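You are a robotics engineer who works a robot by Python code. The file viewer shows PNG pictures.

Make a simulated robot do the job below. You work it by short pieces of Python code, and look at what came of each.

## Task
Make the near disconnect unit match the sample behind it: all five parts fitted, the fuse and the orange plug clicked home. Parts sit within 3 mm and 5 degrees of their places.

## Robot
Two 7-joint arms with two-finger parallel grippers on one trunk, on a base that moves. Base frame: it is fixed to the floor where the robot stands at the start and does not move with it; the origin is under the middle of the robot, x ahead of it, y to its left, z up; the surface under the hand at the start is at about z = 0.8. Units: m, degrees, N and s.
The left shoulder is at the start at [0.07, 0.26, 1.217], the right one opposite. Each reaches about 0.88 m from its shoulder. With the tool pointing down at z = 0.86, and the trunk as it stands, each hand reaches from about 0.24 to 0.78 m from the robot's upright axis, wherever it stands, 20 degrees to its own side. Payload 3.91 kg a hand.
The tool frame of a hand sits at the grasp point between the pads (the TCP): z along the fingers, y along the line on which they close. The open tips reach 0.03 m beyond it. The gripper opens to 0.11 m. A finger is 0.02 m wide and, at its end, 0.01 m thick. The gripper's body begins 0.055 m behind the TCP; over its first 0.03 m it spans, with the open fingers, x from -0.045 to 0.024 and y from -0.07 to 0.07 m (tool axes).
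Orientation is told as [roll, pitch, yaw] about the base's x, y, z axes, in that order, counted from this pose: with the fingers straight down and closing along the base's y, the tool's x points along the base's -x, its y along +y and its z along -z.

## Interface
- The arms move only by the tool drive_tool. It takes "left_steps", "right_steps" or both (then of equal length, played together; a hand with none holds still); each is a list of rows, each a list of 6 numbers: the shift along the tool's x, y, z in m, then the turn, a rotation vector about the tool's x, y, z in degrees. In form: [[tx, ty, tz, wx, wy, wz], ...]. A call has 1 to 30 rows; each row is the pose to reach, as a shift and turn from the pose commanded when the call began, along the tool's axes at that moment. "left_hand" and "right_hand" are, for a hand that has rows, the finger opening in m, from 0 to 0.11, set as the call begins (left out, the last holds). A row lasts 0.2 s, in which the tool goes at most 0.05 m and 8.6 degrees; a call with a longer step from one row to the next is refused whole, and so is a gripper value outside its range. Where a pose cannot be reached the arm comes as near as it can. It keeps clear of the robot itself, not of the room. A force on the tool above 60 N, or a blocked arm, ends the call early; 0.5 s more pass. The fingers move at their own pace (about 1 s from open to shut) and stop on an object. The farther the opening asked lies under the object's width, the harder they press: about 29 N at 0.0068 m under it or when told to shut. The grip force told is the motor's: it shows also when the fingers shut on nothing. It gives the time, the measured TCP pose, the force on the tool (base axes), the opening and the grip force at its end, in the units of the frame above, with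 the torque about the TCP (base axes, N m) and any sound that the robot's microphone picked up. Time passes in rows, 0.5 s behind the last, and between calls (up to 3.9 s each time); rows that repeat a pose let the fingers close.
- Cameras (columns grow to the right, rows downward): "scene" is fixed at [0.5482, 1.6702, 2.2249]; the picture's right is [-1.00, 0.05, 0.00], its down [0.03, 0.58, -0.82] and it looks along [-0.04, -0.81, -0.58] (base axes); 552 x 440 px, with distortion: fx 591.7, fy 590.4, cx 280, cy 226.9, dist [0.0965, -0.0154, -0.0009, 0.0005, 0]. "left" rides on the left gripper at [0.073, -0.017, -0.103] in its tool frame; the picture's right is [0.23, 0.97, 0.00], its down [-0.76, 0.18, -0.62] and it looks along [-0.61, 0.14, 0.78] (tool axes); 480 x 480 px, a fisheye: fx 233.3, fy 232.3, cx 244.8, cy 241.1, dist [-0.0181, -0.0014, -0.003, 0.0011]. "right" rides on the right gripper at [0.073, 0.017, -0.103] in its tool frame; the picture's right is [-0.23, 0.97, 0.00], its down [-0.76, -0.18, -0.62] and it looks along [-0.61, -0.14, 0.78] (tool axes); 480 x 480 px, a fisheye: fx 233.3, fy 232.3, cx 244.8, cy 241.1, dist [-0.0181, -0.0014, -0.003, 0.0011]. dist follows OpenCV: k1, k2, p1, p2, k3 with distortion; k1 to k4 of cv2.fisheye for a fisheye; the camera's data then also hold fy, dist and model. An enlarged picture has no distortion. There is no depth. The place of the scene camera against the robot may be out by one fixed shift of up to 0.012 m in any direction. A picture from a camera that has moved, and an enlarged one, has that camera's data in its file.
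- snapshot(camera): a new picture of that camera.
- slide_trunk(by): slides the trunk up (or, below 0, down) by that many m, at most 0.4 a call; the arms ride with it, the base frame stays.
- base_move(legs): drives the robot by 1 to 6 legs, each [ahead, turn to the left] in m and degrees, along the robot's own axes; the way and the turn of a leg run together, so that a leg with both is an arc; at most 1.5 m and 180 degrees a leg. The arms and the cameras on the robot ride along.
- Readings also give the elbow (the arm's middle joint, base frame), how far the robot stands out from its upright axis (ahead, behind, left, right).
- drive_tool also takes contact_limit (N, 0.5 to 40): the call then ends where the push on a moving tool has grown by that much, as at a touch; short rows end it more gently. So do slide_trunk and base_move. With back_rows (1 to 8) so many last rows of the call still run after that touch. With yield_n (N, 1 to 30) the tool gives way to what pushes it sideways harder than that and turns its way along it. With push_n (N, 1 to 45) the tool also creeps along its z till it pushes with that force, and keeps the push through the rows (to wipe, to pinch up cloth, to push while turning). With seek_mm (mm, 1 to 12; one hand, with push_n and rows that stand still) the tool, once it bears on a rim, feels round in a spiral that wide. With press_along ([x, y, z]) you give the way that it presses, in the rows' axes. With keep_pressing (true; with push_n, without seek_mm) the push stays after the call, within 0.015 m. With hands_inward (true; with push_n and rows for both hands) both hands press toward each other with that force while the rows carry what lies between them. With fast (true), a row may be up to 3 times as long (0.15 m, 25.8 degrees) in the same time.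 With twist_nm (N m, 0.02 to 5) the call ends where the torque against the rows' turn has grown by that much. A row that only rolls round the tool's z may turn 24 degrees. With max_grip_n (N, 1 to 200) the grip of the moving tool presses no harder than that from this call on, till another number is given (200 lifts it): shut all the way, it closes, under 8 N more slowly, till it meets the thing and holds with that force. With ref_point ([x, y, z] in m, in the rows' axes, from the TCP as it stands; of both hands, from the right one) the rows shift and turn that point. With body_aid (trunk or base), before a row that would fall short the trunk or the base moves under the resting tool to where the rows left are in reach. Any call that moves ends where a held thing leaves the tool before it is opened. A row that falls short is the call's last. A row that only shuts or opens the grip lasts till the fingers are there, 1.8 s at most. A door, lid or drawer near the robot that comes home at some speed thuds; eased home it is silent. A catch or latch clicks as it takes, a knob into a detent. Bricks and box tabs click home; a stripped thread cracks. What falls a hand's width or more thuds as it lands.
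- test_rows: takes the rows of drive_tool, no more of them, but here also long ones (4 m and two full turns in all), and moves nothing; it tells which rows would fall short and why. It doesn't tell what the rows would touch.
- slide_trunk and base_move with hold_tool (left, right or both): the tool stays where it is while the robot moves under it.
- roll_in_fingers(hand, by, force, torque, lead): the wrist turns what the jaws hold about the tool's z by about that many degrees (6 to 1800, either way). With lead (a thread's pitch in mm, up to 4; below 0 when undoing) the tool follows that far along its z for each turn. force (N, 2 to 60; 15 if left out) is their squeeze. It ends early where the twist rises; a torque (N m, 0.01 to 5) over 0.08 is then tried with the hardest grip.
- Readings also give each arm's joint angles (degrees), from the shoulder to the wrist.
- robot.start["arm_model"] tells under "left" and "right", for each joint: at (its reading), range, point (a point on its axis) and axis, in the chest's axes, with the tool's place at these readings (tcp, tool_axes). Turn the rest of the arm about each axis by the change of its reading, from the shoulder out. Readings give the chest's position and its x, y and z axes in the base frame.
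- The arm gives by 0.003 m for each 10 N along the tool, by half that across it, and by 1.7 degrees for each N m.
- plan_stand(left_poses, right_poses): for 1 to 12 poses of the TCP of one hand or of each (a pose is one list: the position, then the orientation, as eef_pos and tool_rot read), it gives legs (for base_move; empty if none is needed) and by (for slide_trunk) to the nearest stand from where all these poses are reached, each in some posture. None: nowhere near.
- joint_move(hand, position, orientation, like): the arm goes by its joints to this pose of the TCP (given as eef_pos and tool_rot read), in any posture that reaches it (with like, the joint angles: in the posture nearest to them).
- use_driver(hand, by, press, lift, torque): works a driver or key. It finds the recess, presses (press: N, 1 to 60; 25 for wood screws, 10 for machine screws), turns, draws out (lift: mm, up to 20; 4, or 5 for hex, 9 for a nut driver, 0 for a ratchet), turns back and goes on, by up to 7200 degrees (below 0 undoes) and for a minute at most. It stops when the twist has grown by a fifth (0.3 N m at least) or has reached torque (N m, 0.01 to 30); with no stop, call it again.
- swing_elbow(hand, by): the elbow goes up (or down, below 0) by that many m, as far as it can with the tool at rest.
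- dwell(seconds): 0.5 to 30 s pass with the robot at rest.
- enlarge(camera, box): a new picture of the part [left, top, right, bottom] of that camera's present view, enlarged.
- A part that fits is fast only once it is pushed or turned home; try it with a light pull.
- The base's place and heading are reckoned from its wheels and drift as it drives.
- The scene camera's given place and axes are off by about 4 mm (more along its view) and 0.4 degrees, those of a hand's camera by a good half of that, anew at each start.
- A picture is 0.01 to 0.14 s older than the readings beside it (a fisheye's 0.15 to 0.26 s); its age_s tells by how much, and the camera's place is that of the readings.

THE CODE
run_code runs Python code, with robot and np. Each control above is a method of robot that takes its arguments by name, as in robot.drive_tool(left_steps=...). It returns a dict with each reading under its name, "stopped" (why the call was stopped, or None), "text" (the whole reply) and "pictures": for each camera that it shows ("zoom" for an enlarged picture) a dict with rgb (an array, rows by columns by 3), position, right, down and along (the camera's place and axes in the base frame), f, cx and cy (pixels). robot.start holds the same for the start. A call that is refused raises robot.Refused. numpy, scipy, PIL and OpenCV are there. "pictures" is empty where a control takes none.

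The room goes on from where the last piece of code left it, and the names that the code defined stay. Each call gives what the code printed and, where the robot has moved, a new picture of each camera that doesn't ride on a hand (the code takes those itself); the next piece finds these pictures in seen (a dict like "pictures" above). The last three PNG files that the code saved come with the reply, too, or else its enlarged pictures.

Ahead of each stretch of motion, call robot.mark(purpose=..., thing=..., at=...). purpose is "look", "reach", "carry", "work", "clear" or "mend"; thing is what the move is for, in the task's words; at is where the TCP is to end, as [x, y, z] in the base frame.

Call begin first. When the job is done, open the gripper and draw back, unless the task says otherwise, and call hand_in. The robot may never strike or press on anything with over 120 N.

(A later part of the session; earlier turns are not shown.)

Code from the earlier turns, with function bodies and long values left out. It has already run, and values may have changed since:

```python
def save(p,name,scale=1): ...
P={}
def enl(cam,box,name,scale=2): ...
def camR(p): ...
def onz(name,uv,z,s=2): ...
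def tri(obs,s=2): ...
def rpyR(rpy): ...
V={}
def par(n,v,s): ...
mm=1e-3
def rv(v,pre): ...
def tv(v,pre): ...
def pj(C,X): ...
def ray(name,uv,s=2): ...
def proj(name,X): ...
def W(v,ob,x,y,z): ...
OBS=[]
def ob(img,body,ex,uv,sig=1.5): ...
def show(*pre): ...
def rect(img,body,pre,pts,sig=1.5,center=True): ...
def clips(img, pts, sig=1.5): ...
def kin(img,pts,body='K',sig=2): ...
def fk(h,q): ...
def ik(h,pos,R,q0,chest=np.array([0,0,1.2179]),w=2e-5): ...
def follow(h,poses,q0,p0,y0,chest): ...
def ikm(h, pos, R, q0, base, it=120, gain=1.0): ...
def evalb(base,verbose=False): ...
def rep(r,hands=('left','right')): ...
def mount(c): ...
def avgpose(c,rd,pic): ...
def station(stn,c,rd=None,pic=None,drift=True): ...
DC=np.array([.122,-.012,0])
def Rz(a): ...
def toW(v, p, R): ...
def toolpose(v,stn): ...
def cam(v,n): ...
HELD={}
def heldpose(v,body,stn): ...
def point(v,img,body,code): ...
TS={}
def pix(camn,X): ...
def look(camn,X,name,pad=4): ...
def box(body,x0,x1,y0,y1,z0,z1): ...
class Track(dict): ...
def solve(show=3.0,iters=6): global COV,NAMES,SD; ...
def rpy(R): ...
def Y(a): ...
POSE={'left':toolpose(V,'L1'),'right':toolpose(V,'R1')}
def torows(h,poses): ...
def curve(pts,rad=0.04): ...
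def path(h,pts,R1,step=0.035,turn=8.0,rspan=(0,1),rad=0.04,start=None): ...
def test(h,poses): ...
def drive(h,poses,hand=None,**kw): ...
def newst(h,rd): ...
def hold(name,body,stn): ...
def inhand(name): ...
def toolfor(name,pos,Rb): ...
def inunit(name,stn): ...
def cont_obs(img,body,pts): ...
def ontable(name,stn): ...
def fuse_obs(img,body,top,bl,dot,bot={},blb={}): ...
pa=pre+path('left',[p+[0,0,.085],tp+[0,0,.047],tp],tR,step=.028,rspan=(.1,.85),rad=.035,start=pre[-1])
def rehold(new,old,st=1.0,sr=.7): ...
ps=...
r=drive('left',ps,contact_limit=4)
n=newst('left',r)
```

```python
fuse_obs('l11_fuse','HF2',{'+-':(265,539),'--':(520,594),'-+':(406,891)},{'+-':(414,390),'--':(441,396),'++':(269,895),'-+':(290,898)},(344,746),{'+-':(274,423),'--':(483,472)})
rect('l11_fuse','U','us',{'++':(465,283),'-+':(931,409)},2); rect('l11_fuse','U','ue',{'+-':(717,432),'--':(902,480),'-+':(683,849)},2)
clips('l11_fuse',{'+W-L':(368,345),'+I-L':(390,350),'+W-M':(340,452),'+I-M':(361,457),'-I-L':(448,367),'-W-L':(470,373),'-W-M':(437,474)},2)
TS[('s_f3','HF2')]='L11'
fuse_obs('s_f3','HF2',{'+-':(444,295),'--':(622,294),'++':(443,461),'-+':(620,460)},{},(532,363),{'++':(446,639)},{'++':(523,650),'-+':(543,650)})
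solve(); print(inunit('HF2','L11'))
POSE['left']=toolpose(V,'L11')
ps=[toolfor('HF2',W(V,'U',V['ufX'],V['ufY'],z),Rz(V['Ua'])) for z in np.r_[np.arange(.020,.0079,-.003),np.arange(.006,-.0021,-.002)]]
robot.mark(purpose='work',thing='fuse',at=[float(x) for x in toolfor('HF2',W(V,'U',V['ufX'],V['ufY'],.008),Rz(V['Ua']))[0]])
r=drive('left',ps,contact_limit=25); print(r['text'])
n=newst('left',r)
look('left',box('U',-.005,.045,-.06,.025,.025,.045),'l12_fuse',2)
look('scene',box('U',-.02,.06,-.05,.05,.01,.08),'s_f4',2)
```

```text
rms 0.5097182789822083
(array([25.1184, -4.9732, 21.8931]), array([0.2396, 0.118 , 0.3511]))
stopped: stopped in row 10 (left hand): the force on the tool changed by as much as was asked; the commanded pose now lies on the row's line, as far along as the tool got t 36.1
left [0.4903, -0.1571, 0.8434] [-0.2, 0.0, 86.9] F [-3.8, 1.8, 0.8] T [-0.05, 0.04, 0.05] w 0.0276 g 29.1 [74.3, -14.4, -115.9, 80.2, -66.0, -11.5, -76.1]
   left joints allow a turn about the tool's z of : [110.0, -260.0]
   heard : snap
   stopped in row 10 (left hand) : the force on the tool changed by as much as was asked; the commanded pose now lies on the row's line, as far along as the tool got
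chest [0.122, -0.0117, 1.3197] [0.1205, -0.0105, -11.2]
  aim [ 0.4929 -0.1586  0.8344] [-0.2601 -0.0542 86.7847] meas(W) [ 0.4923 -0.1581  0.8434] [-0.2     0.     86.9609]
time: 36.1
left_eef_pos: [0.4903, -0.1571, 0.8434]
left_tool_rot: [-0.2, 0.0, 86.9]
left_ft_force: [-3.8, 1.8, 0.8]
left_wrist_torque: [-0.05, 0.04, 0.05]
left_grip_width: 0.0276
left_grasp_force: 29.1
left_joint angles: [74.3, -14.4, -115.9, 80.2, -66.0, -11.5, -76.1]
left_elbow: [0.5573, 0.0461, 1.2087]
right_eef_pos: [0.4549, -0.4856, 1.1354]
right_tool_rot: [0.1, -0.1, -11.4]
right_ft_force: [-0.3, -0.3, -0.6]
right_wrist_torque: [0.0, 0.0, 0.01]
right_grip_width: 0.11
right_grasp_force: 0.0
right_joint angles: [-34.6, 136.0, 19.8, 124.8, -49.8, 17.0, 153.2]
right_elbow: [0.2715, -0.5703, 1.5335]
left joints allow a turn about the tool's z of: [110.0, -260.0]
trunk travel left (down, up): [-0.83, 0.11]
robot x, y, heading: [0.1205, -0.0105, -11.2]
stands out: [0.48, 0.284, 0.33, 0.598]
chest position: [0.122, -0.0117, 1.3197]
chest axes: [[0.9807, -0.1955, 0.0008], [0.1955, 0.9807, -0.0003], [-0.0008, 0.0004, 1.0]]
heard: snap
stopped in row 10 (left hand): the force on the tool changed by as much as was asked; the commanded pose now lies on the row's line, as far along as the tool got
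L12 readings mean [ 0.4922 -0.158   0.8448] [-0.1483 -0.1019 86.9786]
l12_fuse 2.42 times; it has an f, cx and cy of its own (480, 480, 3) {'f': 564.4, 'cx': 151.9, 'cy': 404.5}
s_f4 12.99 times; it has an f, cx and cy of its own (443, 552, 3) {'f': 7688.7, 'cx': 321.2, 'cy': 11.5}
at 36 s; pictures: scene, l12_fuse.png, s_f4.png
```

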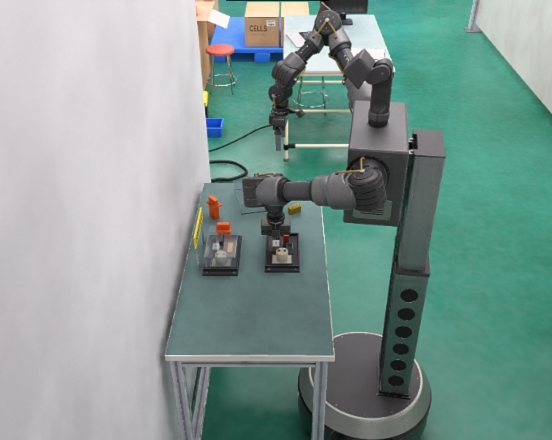

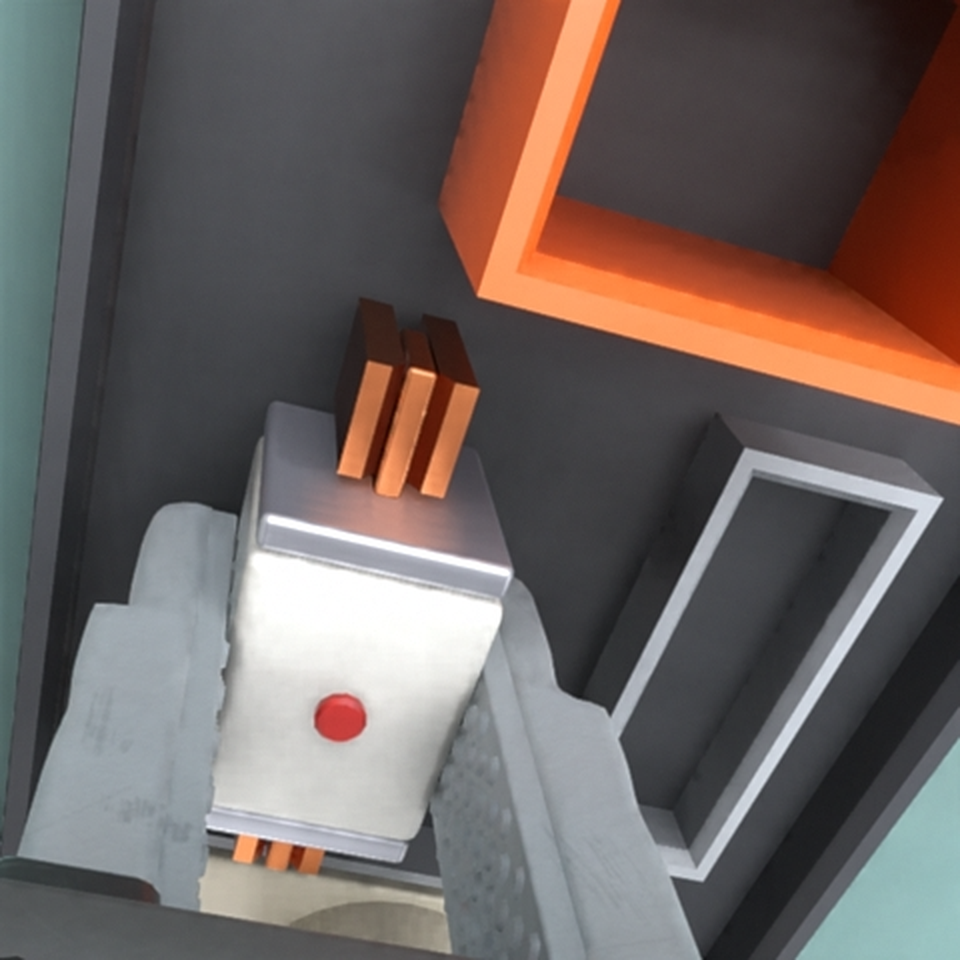

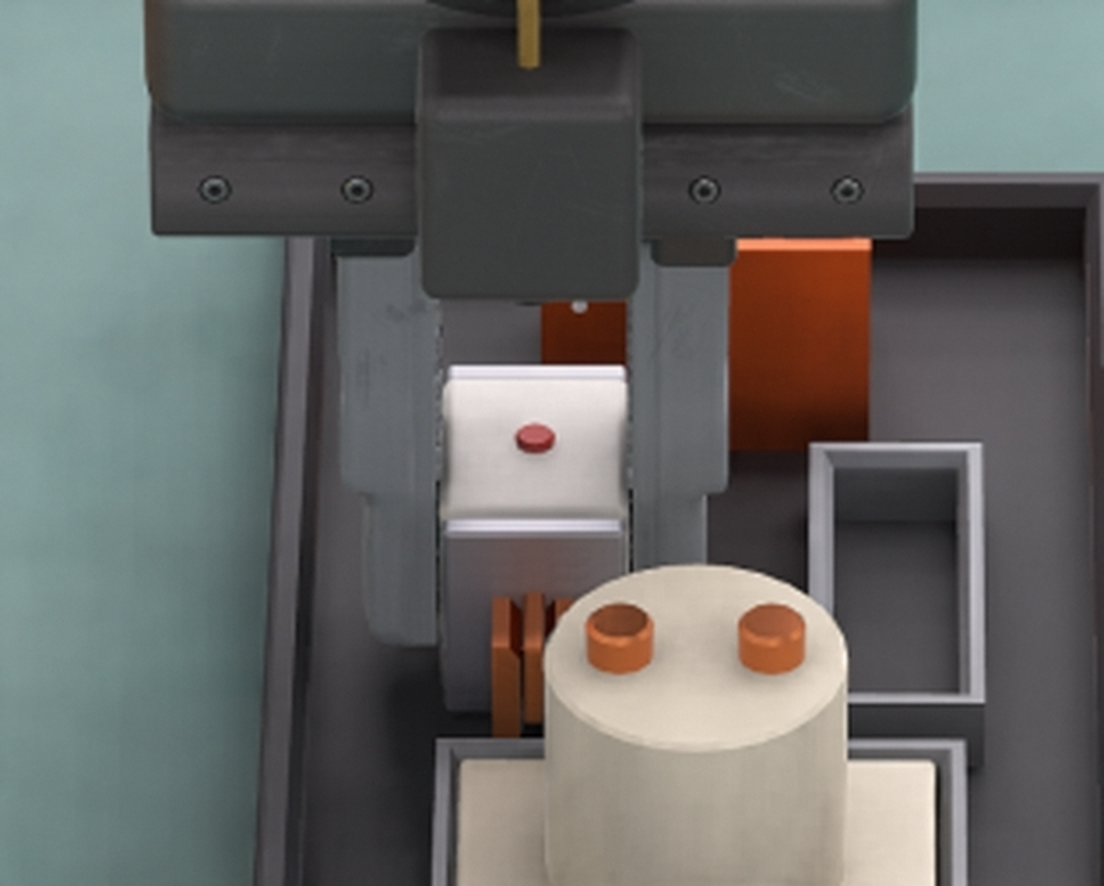

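```python
rehold('HF3','HF2',1,.7)
fuse_obs('l12_fuse','HF3',{'+-':(261,514),'--':(515,569),'-+':(401,864)},{'+-':(409,366),'--':(437,372),'++':(265,868),'-+':(286,871)},(340,721),{'+-':(270,399)})
rect('l12_fuse','U','us',{'++':(477,296)},2); rect('l12_fuse','U','ue',{'+-':(745,448),'--':(944,499),'-+':(700,881)},2)
clips('l12_fuse',{'+W-L':(369,361),'+I-L':(393,366),'+W-M':(337,472),'+I-M':(361,477),'-I-L':(456,383),'-W-L':(480,389),'-W-M':(443,497),'-I-M':(421,492),'+W+L':(233,861),'-W+L':(318,874)},2)
TS[('s_f4','HF3')]='L12'
fuse_obs('s_f4','HF3',{'+-':(448,366),'--':(626,366),'++':(446,533),'-+':(623,532)},{},(535,435))
solve(); print(inunit('HF3','L12'),V['zF'])
p,R=POSE['left']
robot.mark(purpose='work',thing='fuse',at=[float(x) for x in p+[0,0,.001]])
r=drive('left',[(p+[0,0,z],R) for z in(.001,.002,.003)])
```

```text
rms 0.5059265433622775
(array([25.1393, -5.0304,  8.316 ]), array([ 0.1348, -0.0104,  0.39  ])) 0.007964942933535448
stopped: None t 36.9
left [0.4903, -0.1571, 0.8434] [-0.2, -0.1, 87.0] F [-1.1, 1.3, -8.9] T [-0.1, -0.02, 0.0] w 0.0276 g 28.6 [74.4, -14.3, -115.9, 80.5, -66.1, -11.6, -75.9]
   left joints allow a turn about the tool's z of : [110.0, -250.0]
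chest [0.1235, -0.014, 1.3192] [0.1205, -0.0105, -11.2]
  aim [ 0.4923 -0.1581  0.8464] [-0.2     0.     86.9609] meas(W) [ 0.4923 -0.1581  0.8434] [-0.2    -0.1    87.0668]
at 37 s; pictures: scene
```

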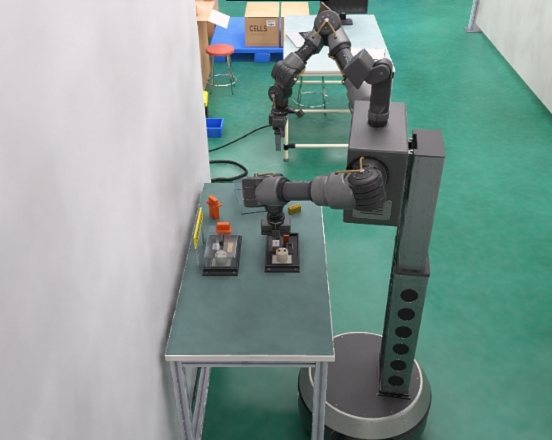

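```python
p,R=POSE['left']; park=np.array([.66,.09,.97])
robot.mark(purpose='clear',thing='fuse',at=[float(x) for x in park])
r=drive('left',[(p-[0,0,.0025],R)]*3,hand=0.039)
r=drive('left',path('left',[p+[0,0,.115],park],Y(87),step=.035,rad=.05))
look('scene',box('U',-.065,.065,-.12,.12,.0,.06),'s_u2',2)
POSE['right']=toW(V,np.array(r['right_eef_pos']),rpyR(r['right_tool_rot']))
gE=W(V,'E',0,0,.045); yE=V['Ea']+90
test('right',[(gE+[0,0,.045],Y(yE)),(gE,Y(yE)),(gE+[0,0,.06],Y(yE)),(W(V,'U',V['ueX'],V['ueY'],.11),Y(86.7)),(W(V,'U',V['ueX'],V['ueY'],.05),Y(86.7))])
BASE=(.1255,-.0135,-11.2,1.318)
def fkW(h,q):
    p,R,pts,_=fk(h,q); Q=Rz(BASE[2]); o=np.array([BASE[0],BASE[1],BASE[3]]); return Q@p+o,Q@R,pts@Q.T+o
q0=np.array(r['right_joint angles'])
q1,e,m=ikm('right',gE+[0,0,.07],Y(yE),[95,51,-123,121,-63,-12,118],BASE); print(q1,e)
for t in np.linspace(0,1,11):
    a,b_,c=fkW('right',q0+(q1-q0)*t); print(a,np.round(rpy(b_)),c[3])
```

```text
stopped: None t 37.7
left [0.4923, -0.1597, 0.8423] [-0.2, -0.1, 87.0] F [0.2, 0.3, 0.1] T [0.0, -0.01, -0.02] w 0.0383 g 0.1 [74.3, -14.5, -115.9, 80.1, -66.1, -11.5, -76.1]
   left_mean force : [-0.14, 0.33, -0.09]
   right_mean force : [-0.21, 0.01, -0.08]
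   left joints allow a turn about the tool's z of : [110.0, -260.0]
chest [0.1236, -0.0143, 1.3194] [0.1206, -0.0105, -11.2]
  aim [ 0.4923 -0.1581  0.8439] [-0.2     0.     86.9609] meas(W) [ 0.4943 -0.1607  0.8423] [-0.2    -0.1    87.0668]
stopped: None t 40.8
left [0.6603, 0.0898, 0.9691] [-0.1, 0.0, 86.9] F [-1.0, 0.6, -0.2] T [-0.04, 0.0, -0.04] w 0.0383 g 0.0 [94.3, 26.1, -115.9, 101.6, -65.6, -1.0, -97.4]
   left joints allow a turn about the tool's z of : [80.0, -270.0]
chest [0.1233, -0.0138, 1.3197] [0.1205, -0.0105, -11.2]
  aim [0.66 0.09 0.97] [ 0.  0. 87.] meas(W) [0.662  0.089  0.9691] [-0.1     0.     86.9668]
s_u2 8.19 times; it has an f, cx and cy of its own (443, 552, 3) {'f': 4848.7, 'cx': 263.6, 'cy': 56.5}
5 right hand would fall short: row 1, 2, 3, 4, 5 (row 1: joint 1, 2 at its end (1 is at the shoulder); short by 0.054 m and 7.0 degrees; another posture of the arm reaches the last pose; with body_aid the robot looks for a place from which the rows are in reach)
[  86.3361   56.0356 -121.1943  126.2943  -62.3874  -21.187   118.3943] 3.3306690738754696e-13
[ 0.4579 -0.4875  1.1315] [ -0.   0. -11.] [ 0.2742 -0.5681  1.5307]
[ 0.418  -0.5555  1.1334] [ -1.  -4. -20.] [ 0.2032 -0.5958  1.5233]
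[ 0.3742 -0.5943  1.1135] [  1.  -6. -27.] [ 0.1426 -0.6182  1.4946]
[ 0.3396 -0.6037  1.0755] [  5.  -5. -31.] [ 0.0993 -0.6354  1.4497]
[ 0.3217 -0.5876  1.0287] [  9.  -4. -32.] [ 0.078  -0.6479  1.3957]
[ 0.3208 -0.5528  0.9834] [ 12.  -2. -29.] [ 0.0805 -0.6557  1.3409]
[ 0.3319 -0.5086  0.9471] [ 15.  -1. -22.] [ 0.1052 -0.659   1.2938]
[ 0.3484 -0.4651  0.9225] [ 16.  -1. -12.] [ 0.1476 -0.6574  1.2613]
[ 0.3656 -0.4326  0.9092] [14. -2. -0.] [ 0.2014 -0.6507  1.2483]
[ 0.3826 -0.4196  0.9058] [ 9. -2. 13.] [ 0.2591 -0.6385  1.2571]
[ 0.4019 -0.4311  0.9135] [ 0. -0. 26.] [ 0.3129 -0.6204  1.2873]
at 41 s; pictures: scene, s_u2.png
```

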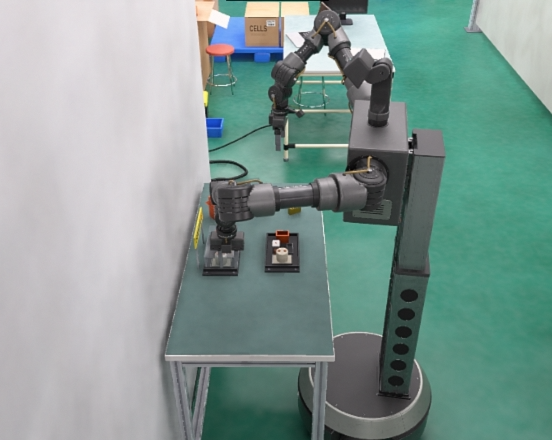

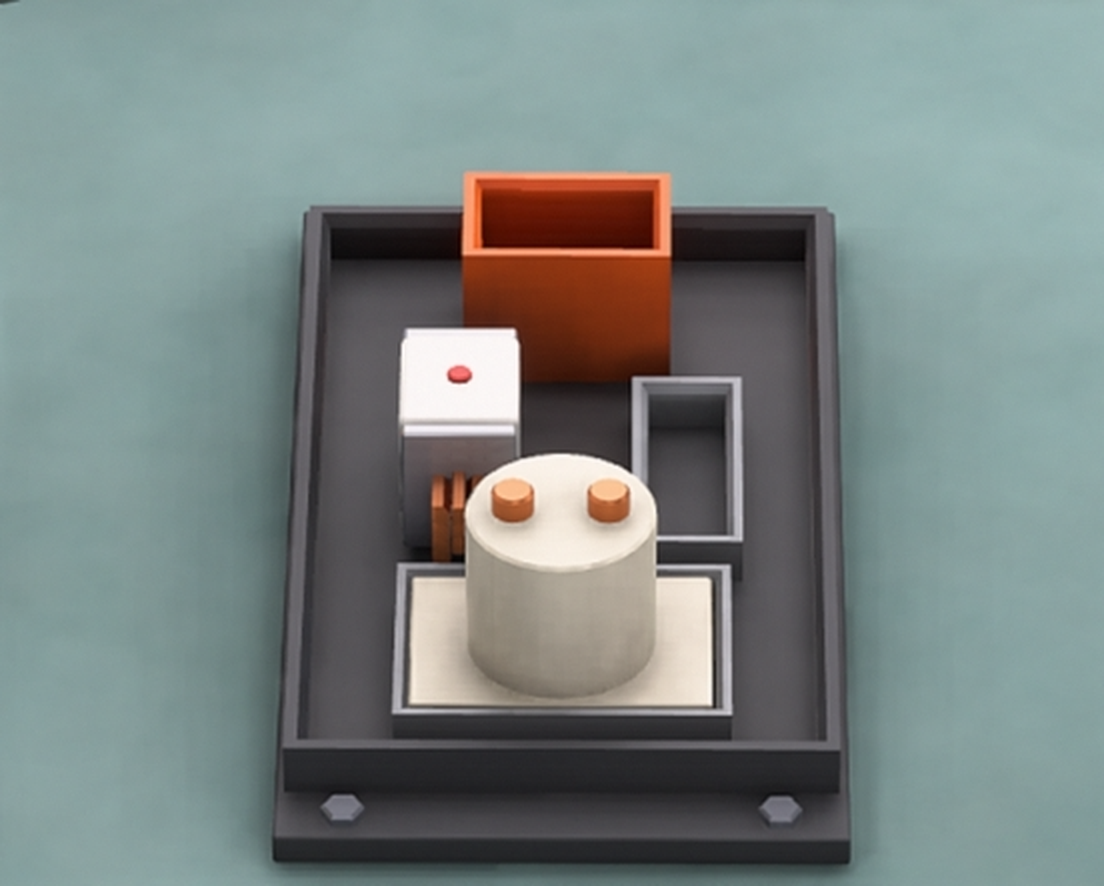

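```python
def fromW(p,R):
    Q=Rz(-V['Da']); return DC+Q@(np.array(p)-DC-[V['Dx'],V['Dy'],0]),Q@R
robot.mark(purpose='reach',thing='yellow resistor',at=[float(x) for x in gE])
pp,RR=fromW(gE+[0,0,.07],Y(yE))
r=robot.joint_move(hand='right',position=[float(x) for x in pp],orientation=[float(x) for x in rpy(RR)],like=[float(x) for x in q1]); rep(r)
POSE['right']=(gE+[0,0,.07],Y(yE))
n=newst('right',r); save(P[n],n+'.png',2)
look('right',box('E',-.01,.01,-.03,.03,0,.035),'r2_res',8)
```

```text
stopped: None t 45.1
left [0.6615, 0.0886, 0.9702] [-0.2, -0.1, 86.9] F [0.5, -0.6, 0.0] T [-0.04, 0.01, 0.0] w 0.0383 g 0.0 [94.5, 26.0, -116.0, 101.5, -65.7, -0.9, -97.3]
right [0.3994, -0.4301, 0.9131] [0.1, -0.2, 25.9] F [0.5, -0.4, -1.0] T [0.02, -0.01, -0.03] w 0.11 g 0.1 [83.3, 56.9, -117.0, 126.1, -64.6, -21.5, 118.0]
chest [0.1233, -0.0139, 1.3196] [0.1205, -0.0105, -11.2]
R2 readings mean [ 0.4022 -0.4312  0.9131] [ 0.1241 -0.1323 25.9678]
r2_res 4.46 times; it has an f, cx and cy of its own (480, 480, 3) {'f': 1040.3, 'cx': 248.7, 'cy': 592.5}
at 45 s; pictures: scene, r2.png, r2_res.png
```

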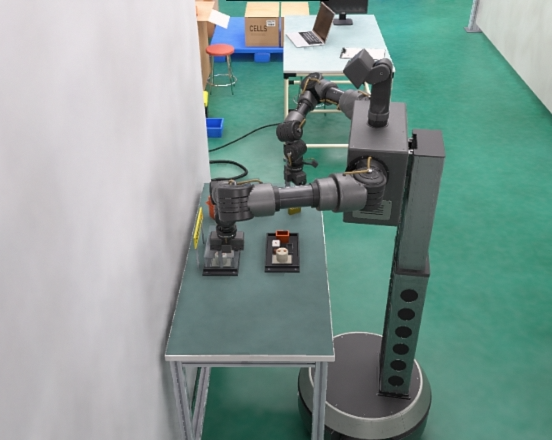

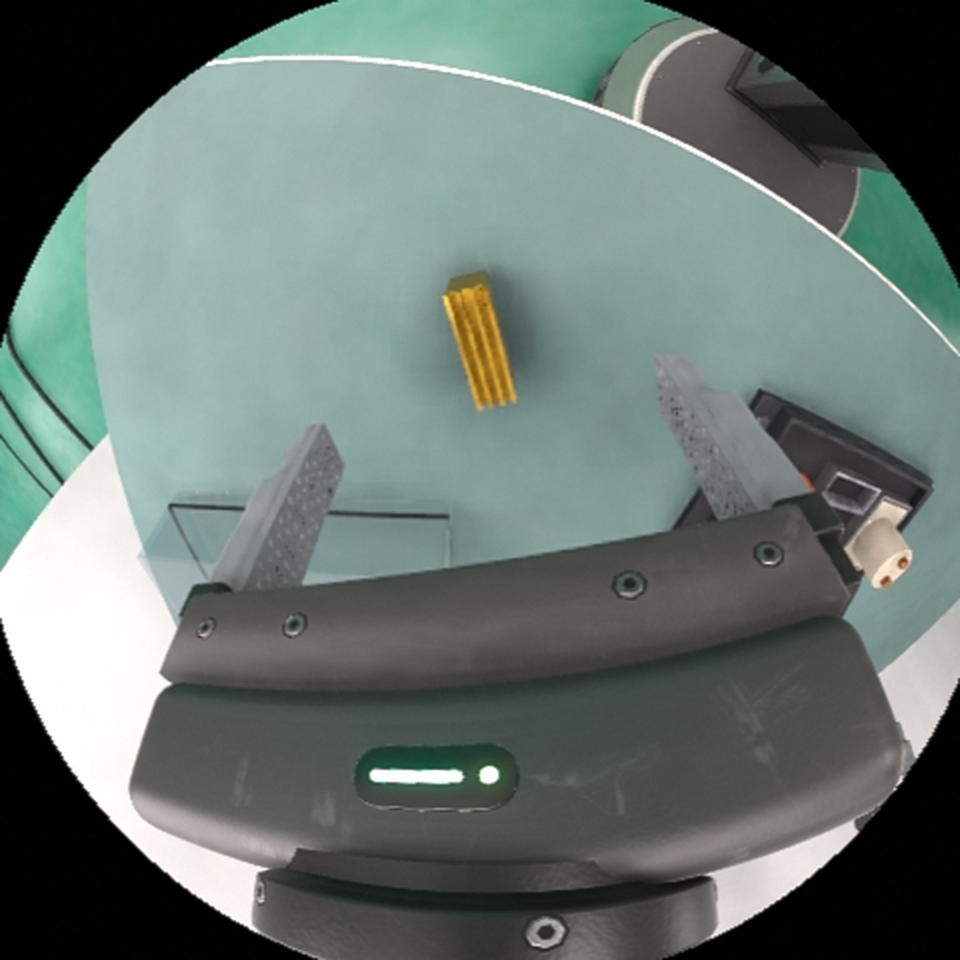

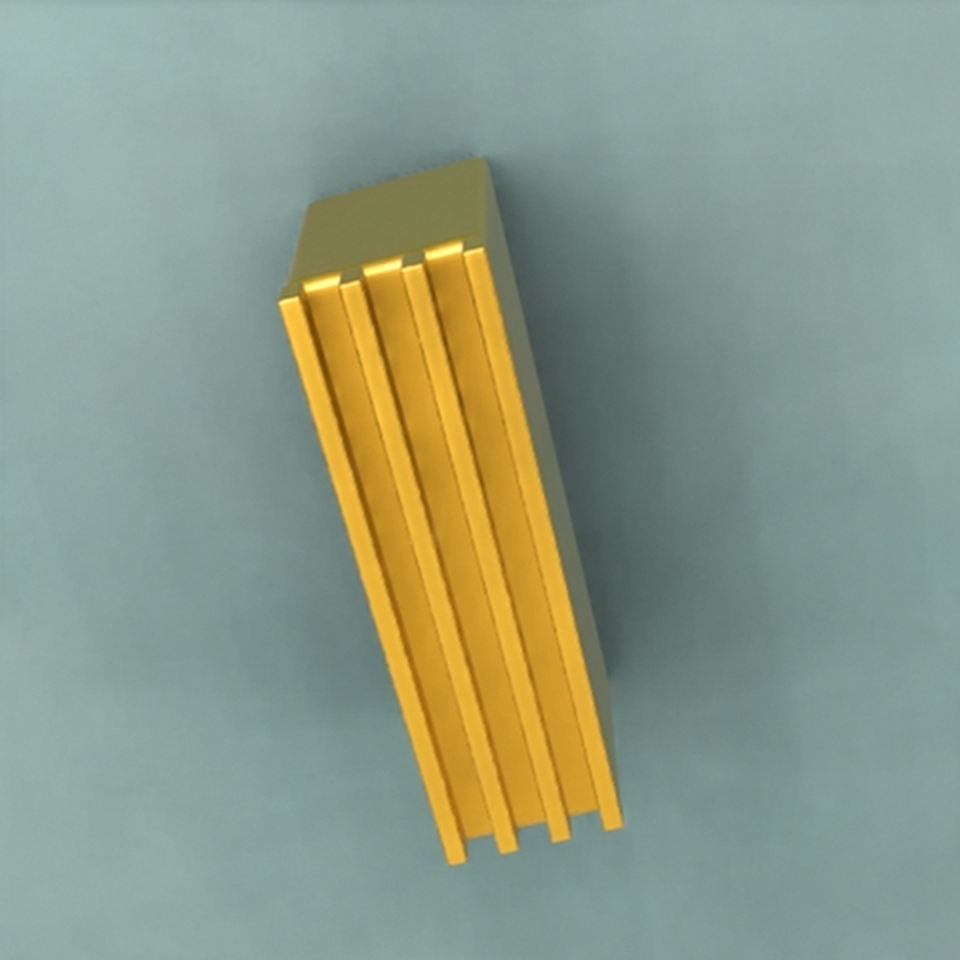

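```python
def res_obs(img,body,top,bot={},s=2):
    rect(img,body,'eb',top,s,False)
    for k,uv in bot.items(): ob(img,body,f'({k[0]}ebW,{k[1]}ebL,0)',uv,3)
res_obs('r2_res','E',{'+-':(279,301),'--':(484,248),'++':(449,866),'-+':(623,827)},{'+-':(309,203),'--':(486,156)})
solve(); show('E','e','Rt','Rr'); POSE['right']=toolpose(V,'R2'); print(POSE['right'][0],rpy(POSE['right'][1]))
gE=W(V,'E',0,0,.0445); yE=V['Ea']+90
robot.mark(purpose='reach',thing='yellow resistor',at=[float(x) for x in gE])
r=drive('right',path('right',[gE],Y(yE),step=.02),hand=0.034)
r=drive('right',[POSE['right']]*2,hand=0.0)
n=newst('right',r)
look('right',box('E',-.01,.01,-.03,.03,0,.035),'r3_res',8)
```

```text
rms 0.514228690044065
Ex=402.17±0.59 Ey=-431.23±0.51 Ea=-63.71±0.14
ebW=8.88±0.06 ebL=27.88±0.07 ebH=31.69±0.31
Rtx=0.88±0.26 Rty=-1.47±0.36 Rtz=1.93±0.54
Rrx=-0.11±0.07 Rry=-0.18±0.07 Rrz=-0.03±0.06
[ 0.4004 -0.4291  0.9129] [ 0.1596 -0.1303 25.8906]
stopped: None t 46.7
right [0.4008, -0.4313, 0.8412] [0.0, 0.3, 26.4] F [-0.6, 0.0, 0.4] T [0.0, -0.01, 0.0] w 0.0341 g 0.0 [73.6, 53.5, -118.7, 115.3, -54.7, -25.7, 108.6]
   right joints allow a turn about the tool's z of : [60.0, -280.0]
chest [0.1247, -0.0125, 1.3201] [0.1205, -0.0105, -11.2]
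  aim [ 0.4022 -0.4312  0.8429] [ 0.      0.     26.2856] meas(W) [ 0.4028 -0.432   0.8412] [ 0.      0.3    26.4341]
stopped: None t 47.7
right [0.4011, -0.4315, 0.8411] [0.0, 0.3, 26.3] F [-0.1, -1.0, -0.4] T [0.0, -0.01, -0.01] w 0.0168 g 29.3 [73.6, 53.5, -118.7, 115.3, -54.7, -25.7, 108.5]
   left_mean force : [0.38, 0.33, -0.04]
   right_mean force : [-0.05, 0.18, 0.05]
   right joints allow a turn about the tool's z of : [60.0, -280.0]
chest [0.1247, -0.0125, 1.3201] [0.1205, -0.0105, -11.2]
  aim [ 0.4022 -0.4312  0.8429] [ 0.      0.     26.2856] meas(W) [ 0.4031 -0.4322  0.8411] [ 0.      0.3    26.3341]
R3 readings mean [ 0.4038 -0.4324  0.8408] [-0.0595  0.2757 26.3719]
r3_res 3.48 times; it has an f, cx and cy of its own (480, 480, 3) {'f': 811.6, 'cx': 248.6, 'cy': 370.1}
at 48 s; pictures: scene, r3_res.png
```

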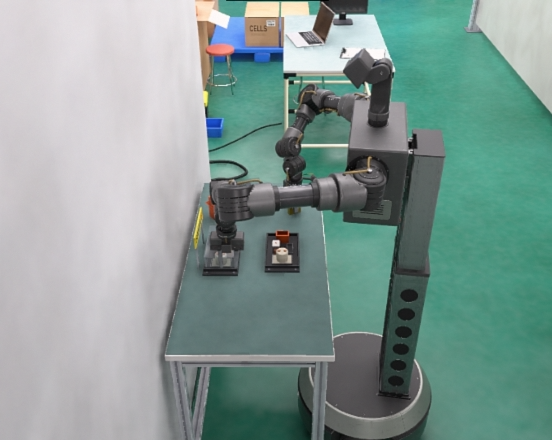

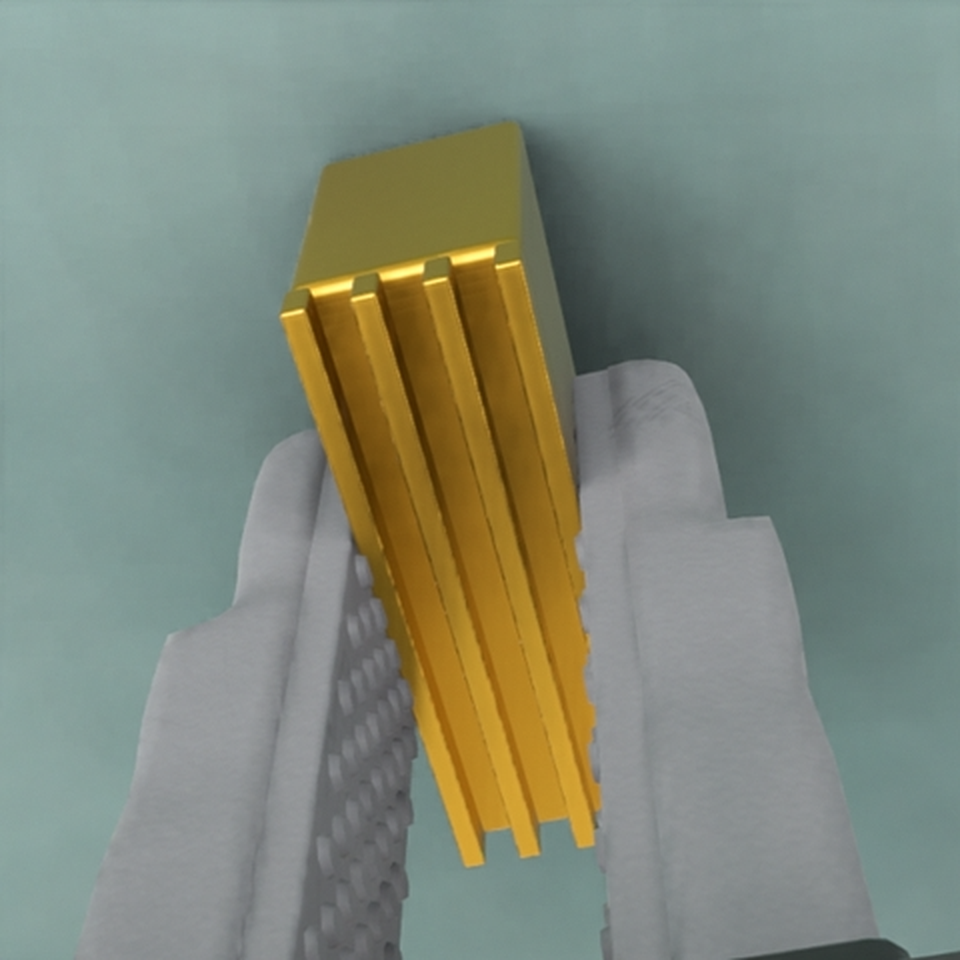

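```python
hold('HE','E','R3')
res_obs('r3_res','HE',{'+-':(280,317),'--':(522,262),'++':(465,867)},{'+-':(324,166),'--':(518,120)})
ontable('HE','R3'); solve(); p,R=inhand('HE'); print(p,R)
tp,tR=toolfor('HE',W(V,'U',V['ueX'],V['ueY'],.027),Rz(V['Ua'])); print(tp,rpy(tR))
robot.mark(purpose='carry',thing='yellow resistor',at=[float(x) for x in tp-[0,0,.019]])
p,R=POSE['right']
pre=[(p+[0,0,z],R) for z in(.002,.006,.013)]
pa=pre+path('right',[p+[0,0,.062],tp+[0,0,.037],tp],tR,step=.028,rspan=(.08,.85),rad=.022,start=pre[-1])
test('right',pa+[(tp-[0,0,.025],tR)])
r=drive('right',pa)
n=newst('right',r); save(P[n],n+'.png',2)
look('right',box('U',-.05,.0,-.06,.025,.02,.05),'r4_res',2)
look('scene',box('U',-.06,.02,-.05,.05,.01,.08),'s_e2',2)
```

```text
rms 0.5134281449765625
[ 0.0002 -0.0001  0.0425] [[ 0.0013 -1.      0.0047]
 [-1.     -0.0013 -0.0021]
 [ 0.0021 -0.0047 -1.    ]]
[ 0.4386 -0.1558  0.8679] [-0.1207  0.2677 86.7596]
18 every row is in reach
stopped: None t 51.6
right [0.4368, -0.1547, 0.8676] [0.1, 0.5, 86.7] F [-0.1, -0.7, -1.1] T [-0.03, -0.02, -0.04] w 0.0168 g 29.2 [78.0, 5.1, -119.7, 115.0, -67.0, -23.4, 100.3]
   right joints allow a turn about the tool's z of : [70.0, -280.0]
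chest [0.1234, -0.0129, 1.319] [0.1205, -0.0105, -11.2]
  aim [ 0.4386 -0.1558  0.8679] [-0.1207  0.2677 86.7596] meas(W) [ 0.4386 -0.1554  0.8676] [ 0.1     0.5    86.7341]
R4 readings mean [ 0.4386 -0.1559  0.8669] [ 0.0598  0.4439 86.7191]
r4_res 2.69 times; it has an f, cx and cy of its own (480, 480, 3) {'f': 628.5, 'cx': 306.1, 'cy': 426.4}
s_e2 12.99 times; it has an f, cx and cy of its own (443, 552, 3) {'f': 7688.7, 'cx': 185.2, 'cy': 11.5}
at 52 s; pictures: scene, r4.png, r4_res.png, s_e2.png
```

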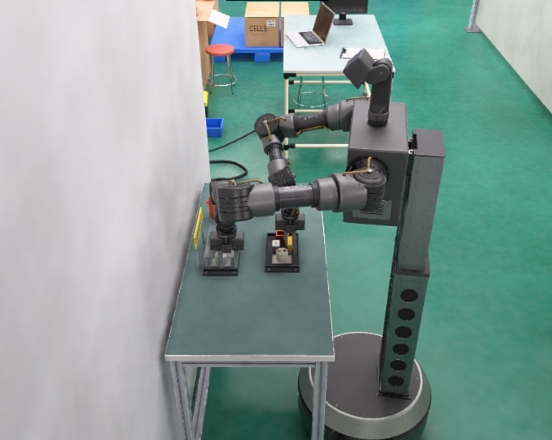

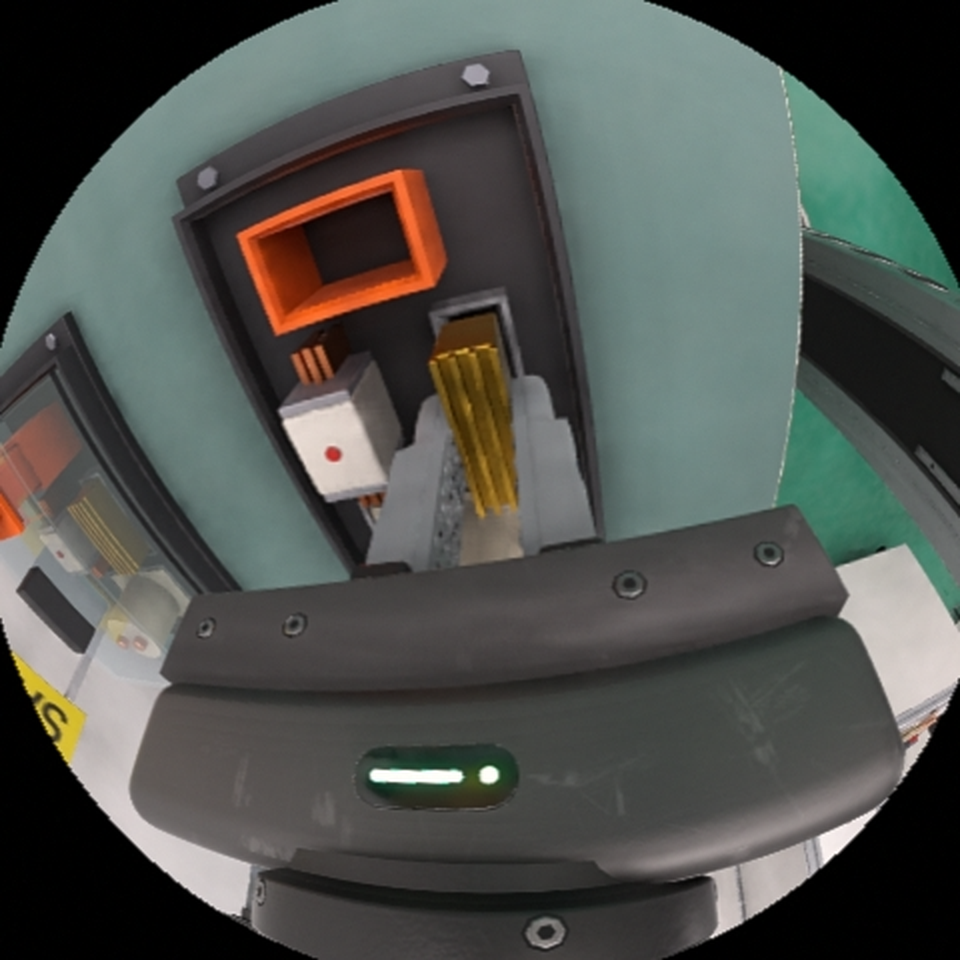

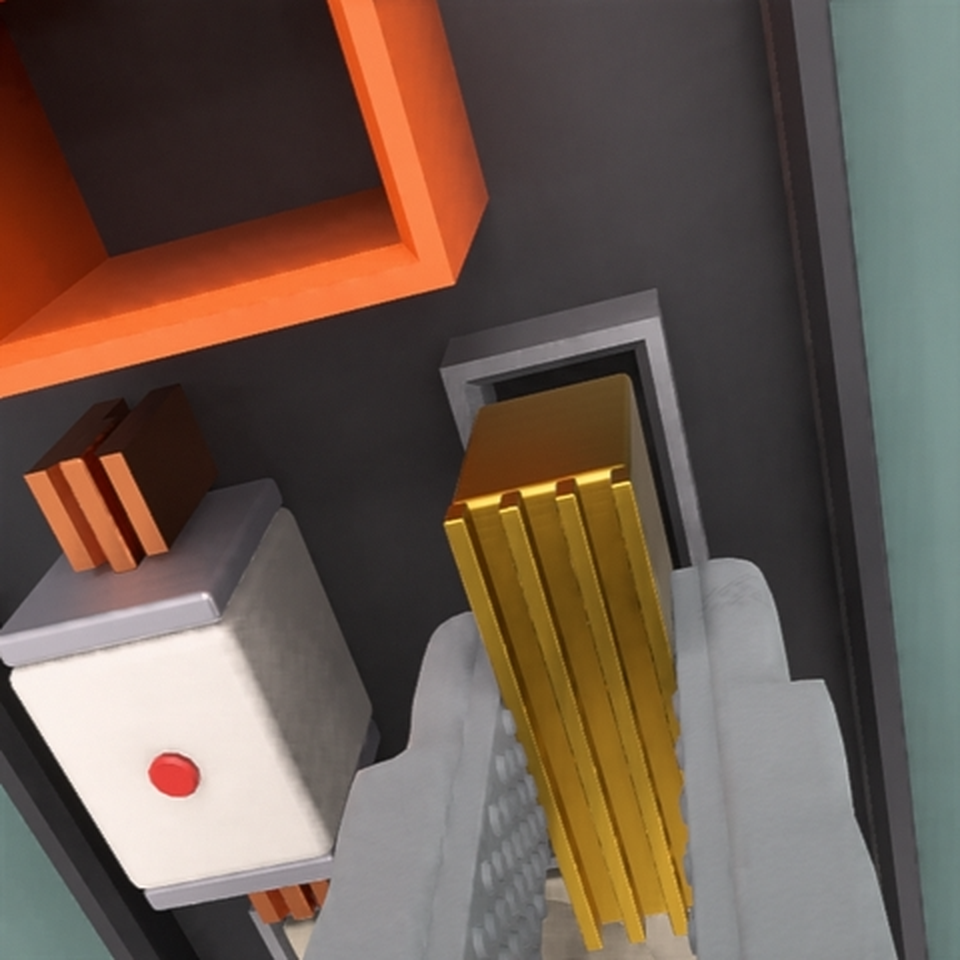

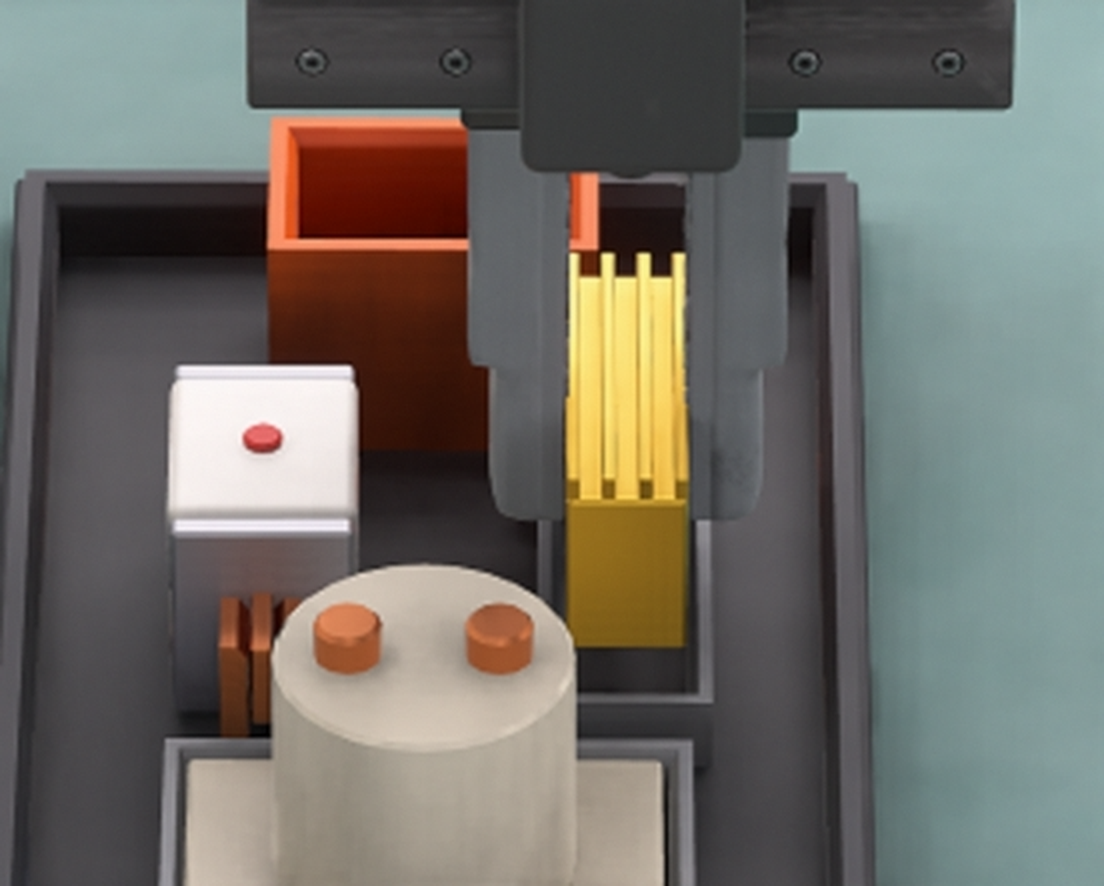

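```python
rehold('HE2','HE',.5,.4)
res_obs('r4_res','HE2',{'+-':(444,522),'--':(631,480),'++':(587,951)},{'+-':(479,406),'--':(629,371)})
rect('r4_res','U','ue',{'+-':(440,369),'--':(661,316)},2); rect('r4_res','U','us',{'-+':(455,284)},2); ob('r4_res','U','(usX-usW,usY+usL,uF)',(488,198),2.5)
clips('r4_res',{'+W-L':(25,476),'+I-L':(45,471),'+W-M':(74,572),'-I-L':(100,457),'-W-L':(121,452),'-W-M':(168,551),'-I-M':(148,556)},2)
ob('r4_res','U','(ufX,ufY,zF+fD)',(172,777),3)
TS[('s_e2','HE2')]='R4'
res_obs('s_e2','HE2',{'+-':(568,253),'--':(685,253),'++':(567,480),'-+':(687,480)},{'-+':(686,647)},2.5)
solve(); e=inunit('HE2','R4'); print(e,V['ueX'],V['ueY'])
assert abs(e[0][0]-V['ueX']*1e3)<2.5 and abs(e[0][1]-V['ueY']*1e3)<2.5
POSE['right']=toolpose(V,'R4')
ps=[toolfor('HE2',W(V,'U',V['ueX'],V['ueY'],z),Rz(V['Ua'])) for z in(.024,.0205,.017,.0135,.0105,.0085,.007)]
r=drive('right',ps,contact_limit=5)
n=newst('right',r)
look('right',box('U',-.05,.0,-.06,.025,.02,.04),'r5_res',2)
look('scene',box('U',-.06,.02,-.05,.05,.01,.08),'s_e3',2)
```

```text
rms 0.5114049216588101
(array([-29.0345,  -6.0076,  25.8739]), array([-0.1905,  0.2173,  0.045 ])) -0.02899183806375068 -0.005027033972336728
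stopped: stopped in row 7 (right hand): the force on the tool changed by as much as was asked; the commanded pose now lies on the row's line, as far along as the tool got t 53.9
right [0.4367, -0.1549, 0.8511] [-0.4, 0.5, 86.7] F [-0.5, 0.7, 0.8] T [0.01, 0.09, -0.03] w 0.0168 g 29.2 [75.9, 5.0, -120.6, 112.5, -65.8, -25.2, 98.0]
   right joints allow a turn about the tool's z of : [70.0, -270.0]
   stopped in row 7 (right hand) : the force on the tool changed by as much as was asked; the commanded pose now lies on the row's line, as far along as the tool got
chest [0.1233, -0.013, 1.319] [0.1205, -0.0105, -11.2]
  aim [ 0.4387 -0.1556  0.8479] [-0.1741  0.2674 86.7025] meas(W) [ 0.4385 -0.1557  0.8511] [-0.4     0.5    86.7417]
R5 readings mean [ 0.4388 -0.1558  0.8502] [-0.406   0.4366 86.7309]
r5_res 2.64 times; it has an f, cx and cy of its own (480, 480, 3) {'f': 616.1, 'cx': 306.4, 'cy': 407.4}
s_e3 12.99 times; it has an f, cx and cy of its own (443, 552, 3) {'f': 7688.7, 'cx': 185.2, 'cy': 11.5}
at 54 s; pictures: scene, r5_res.png, s_e3.png
```

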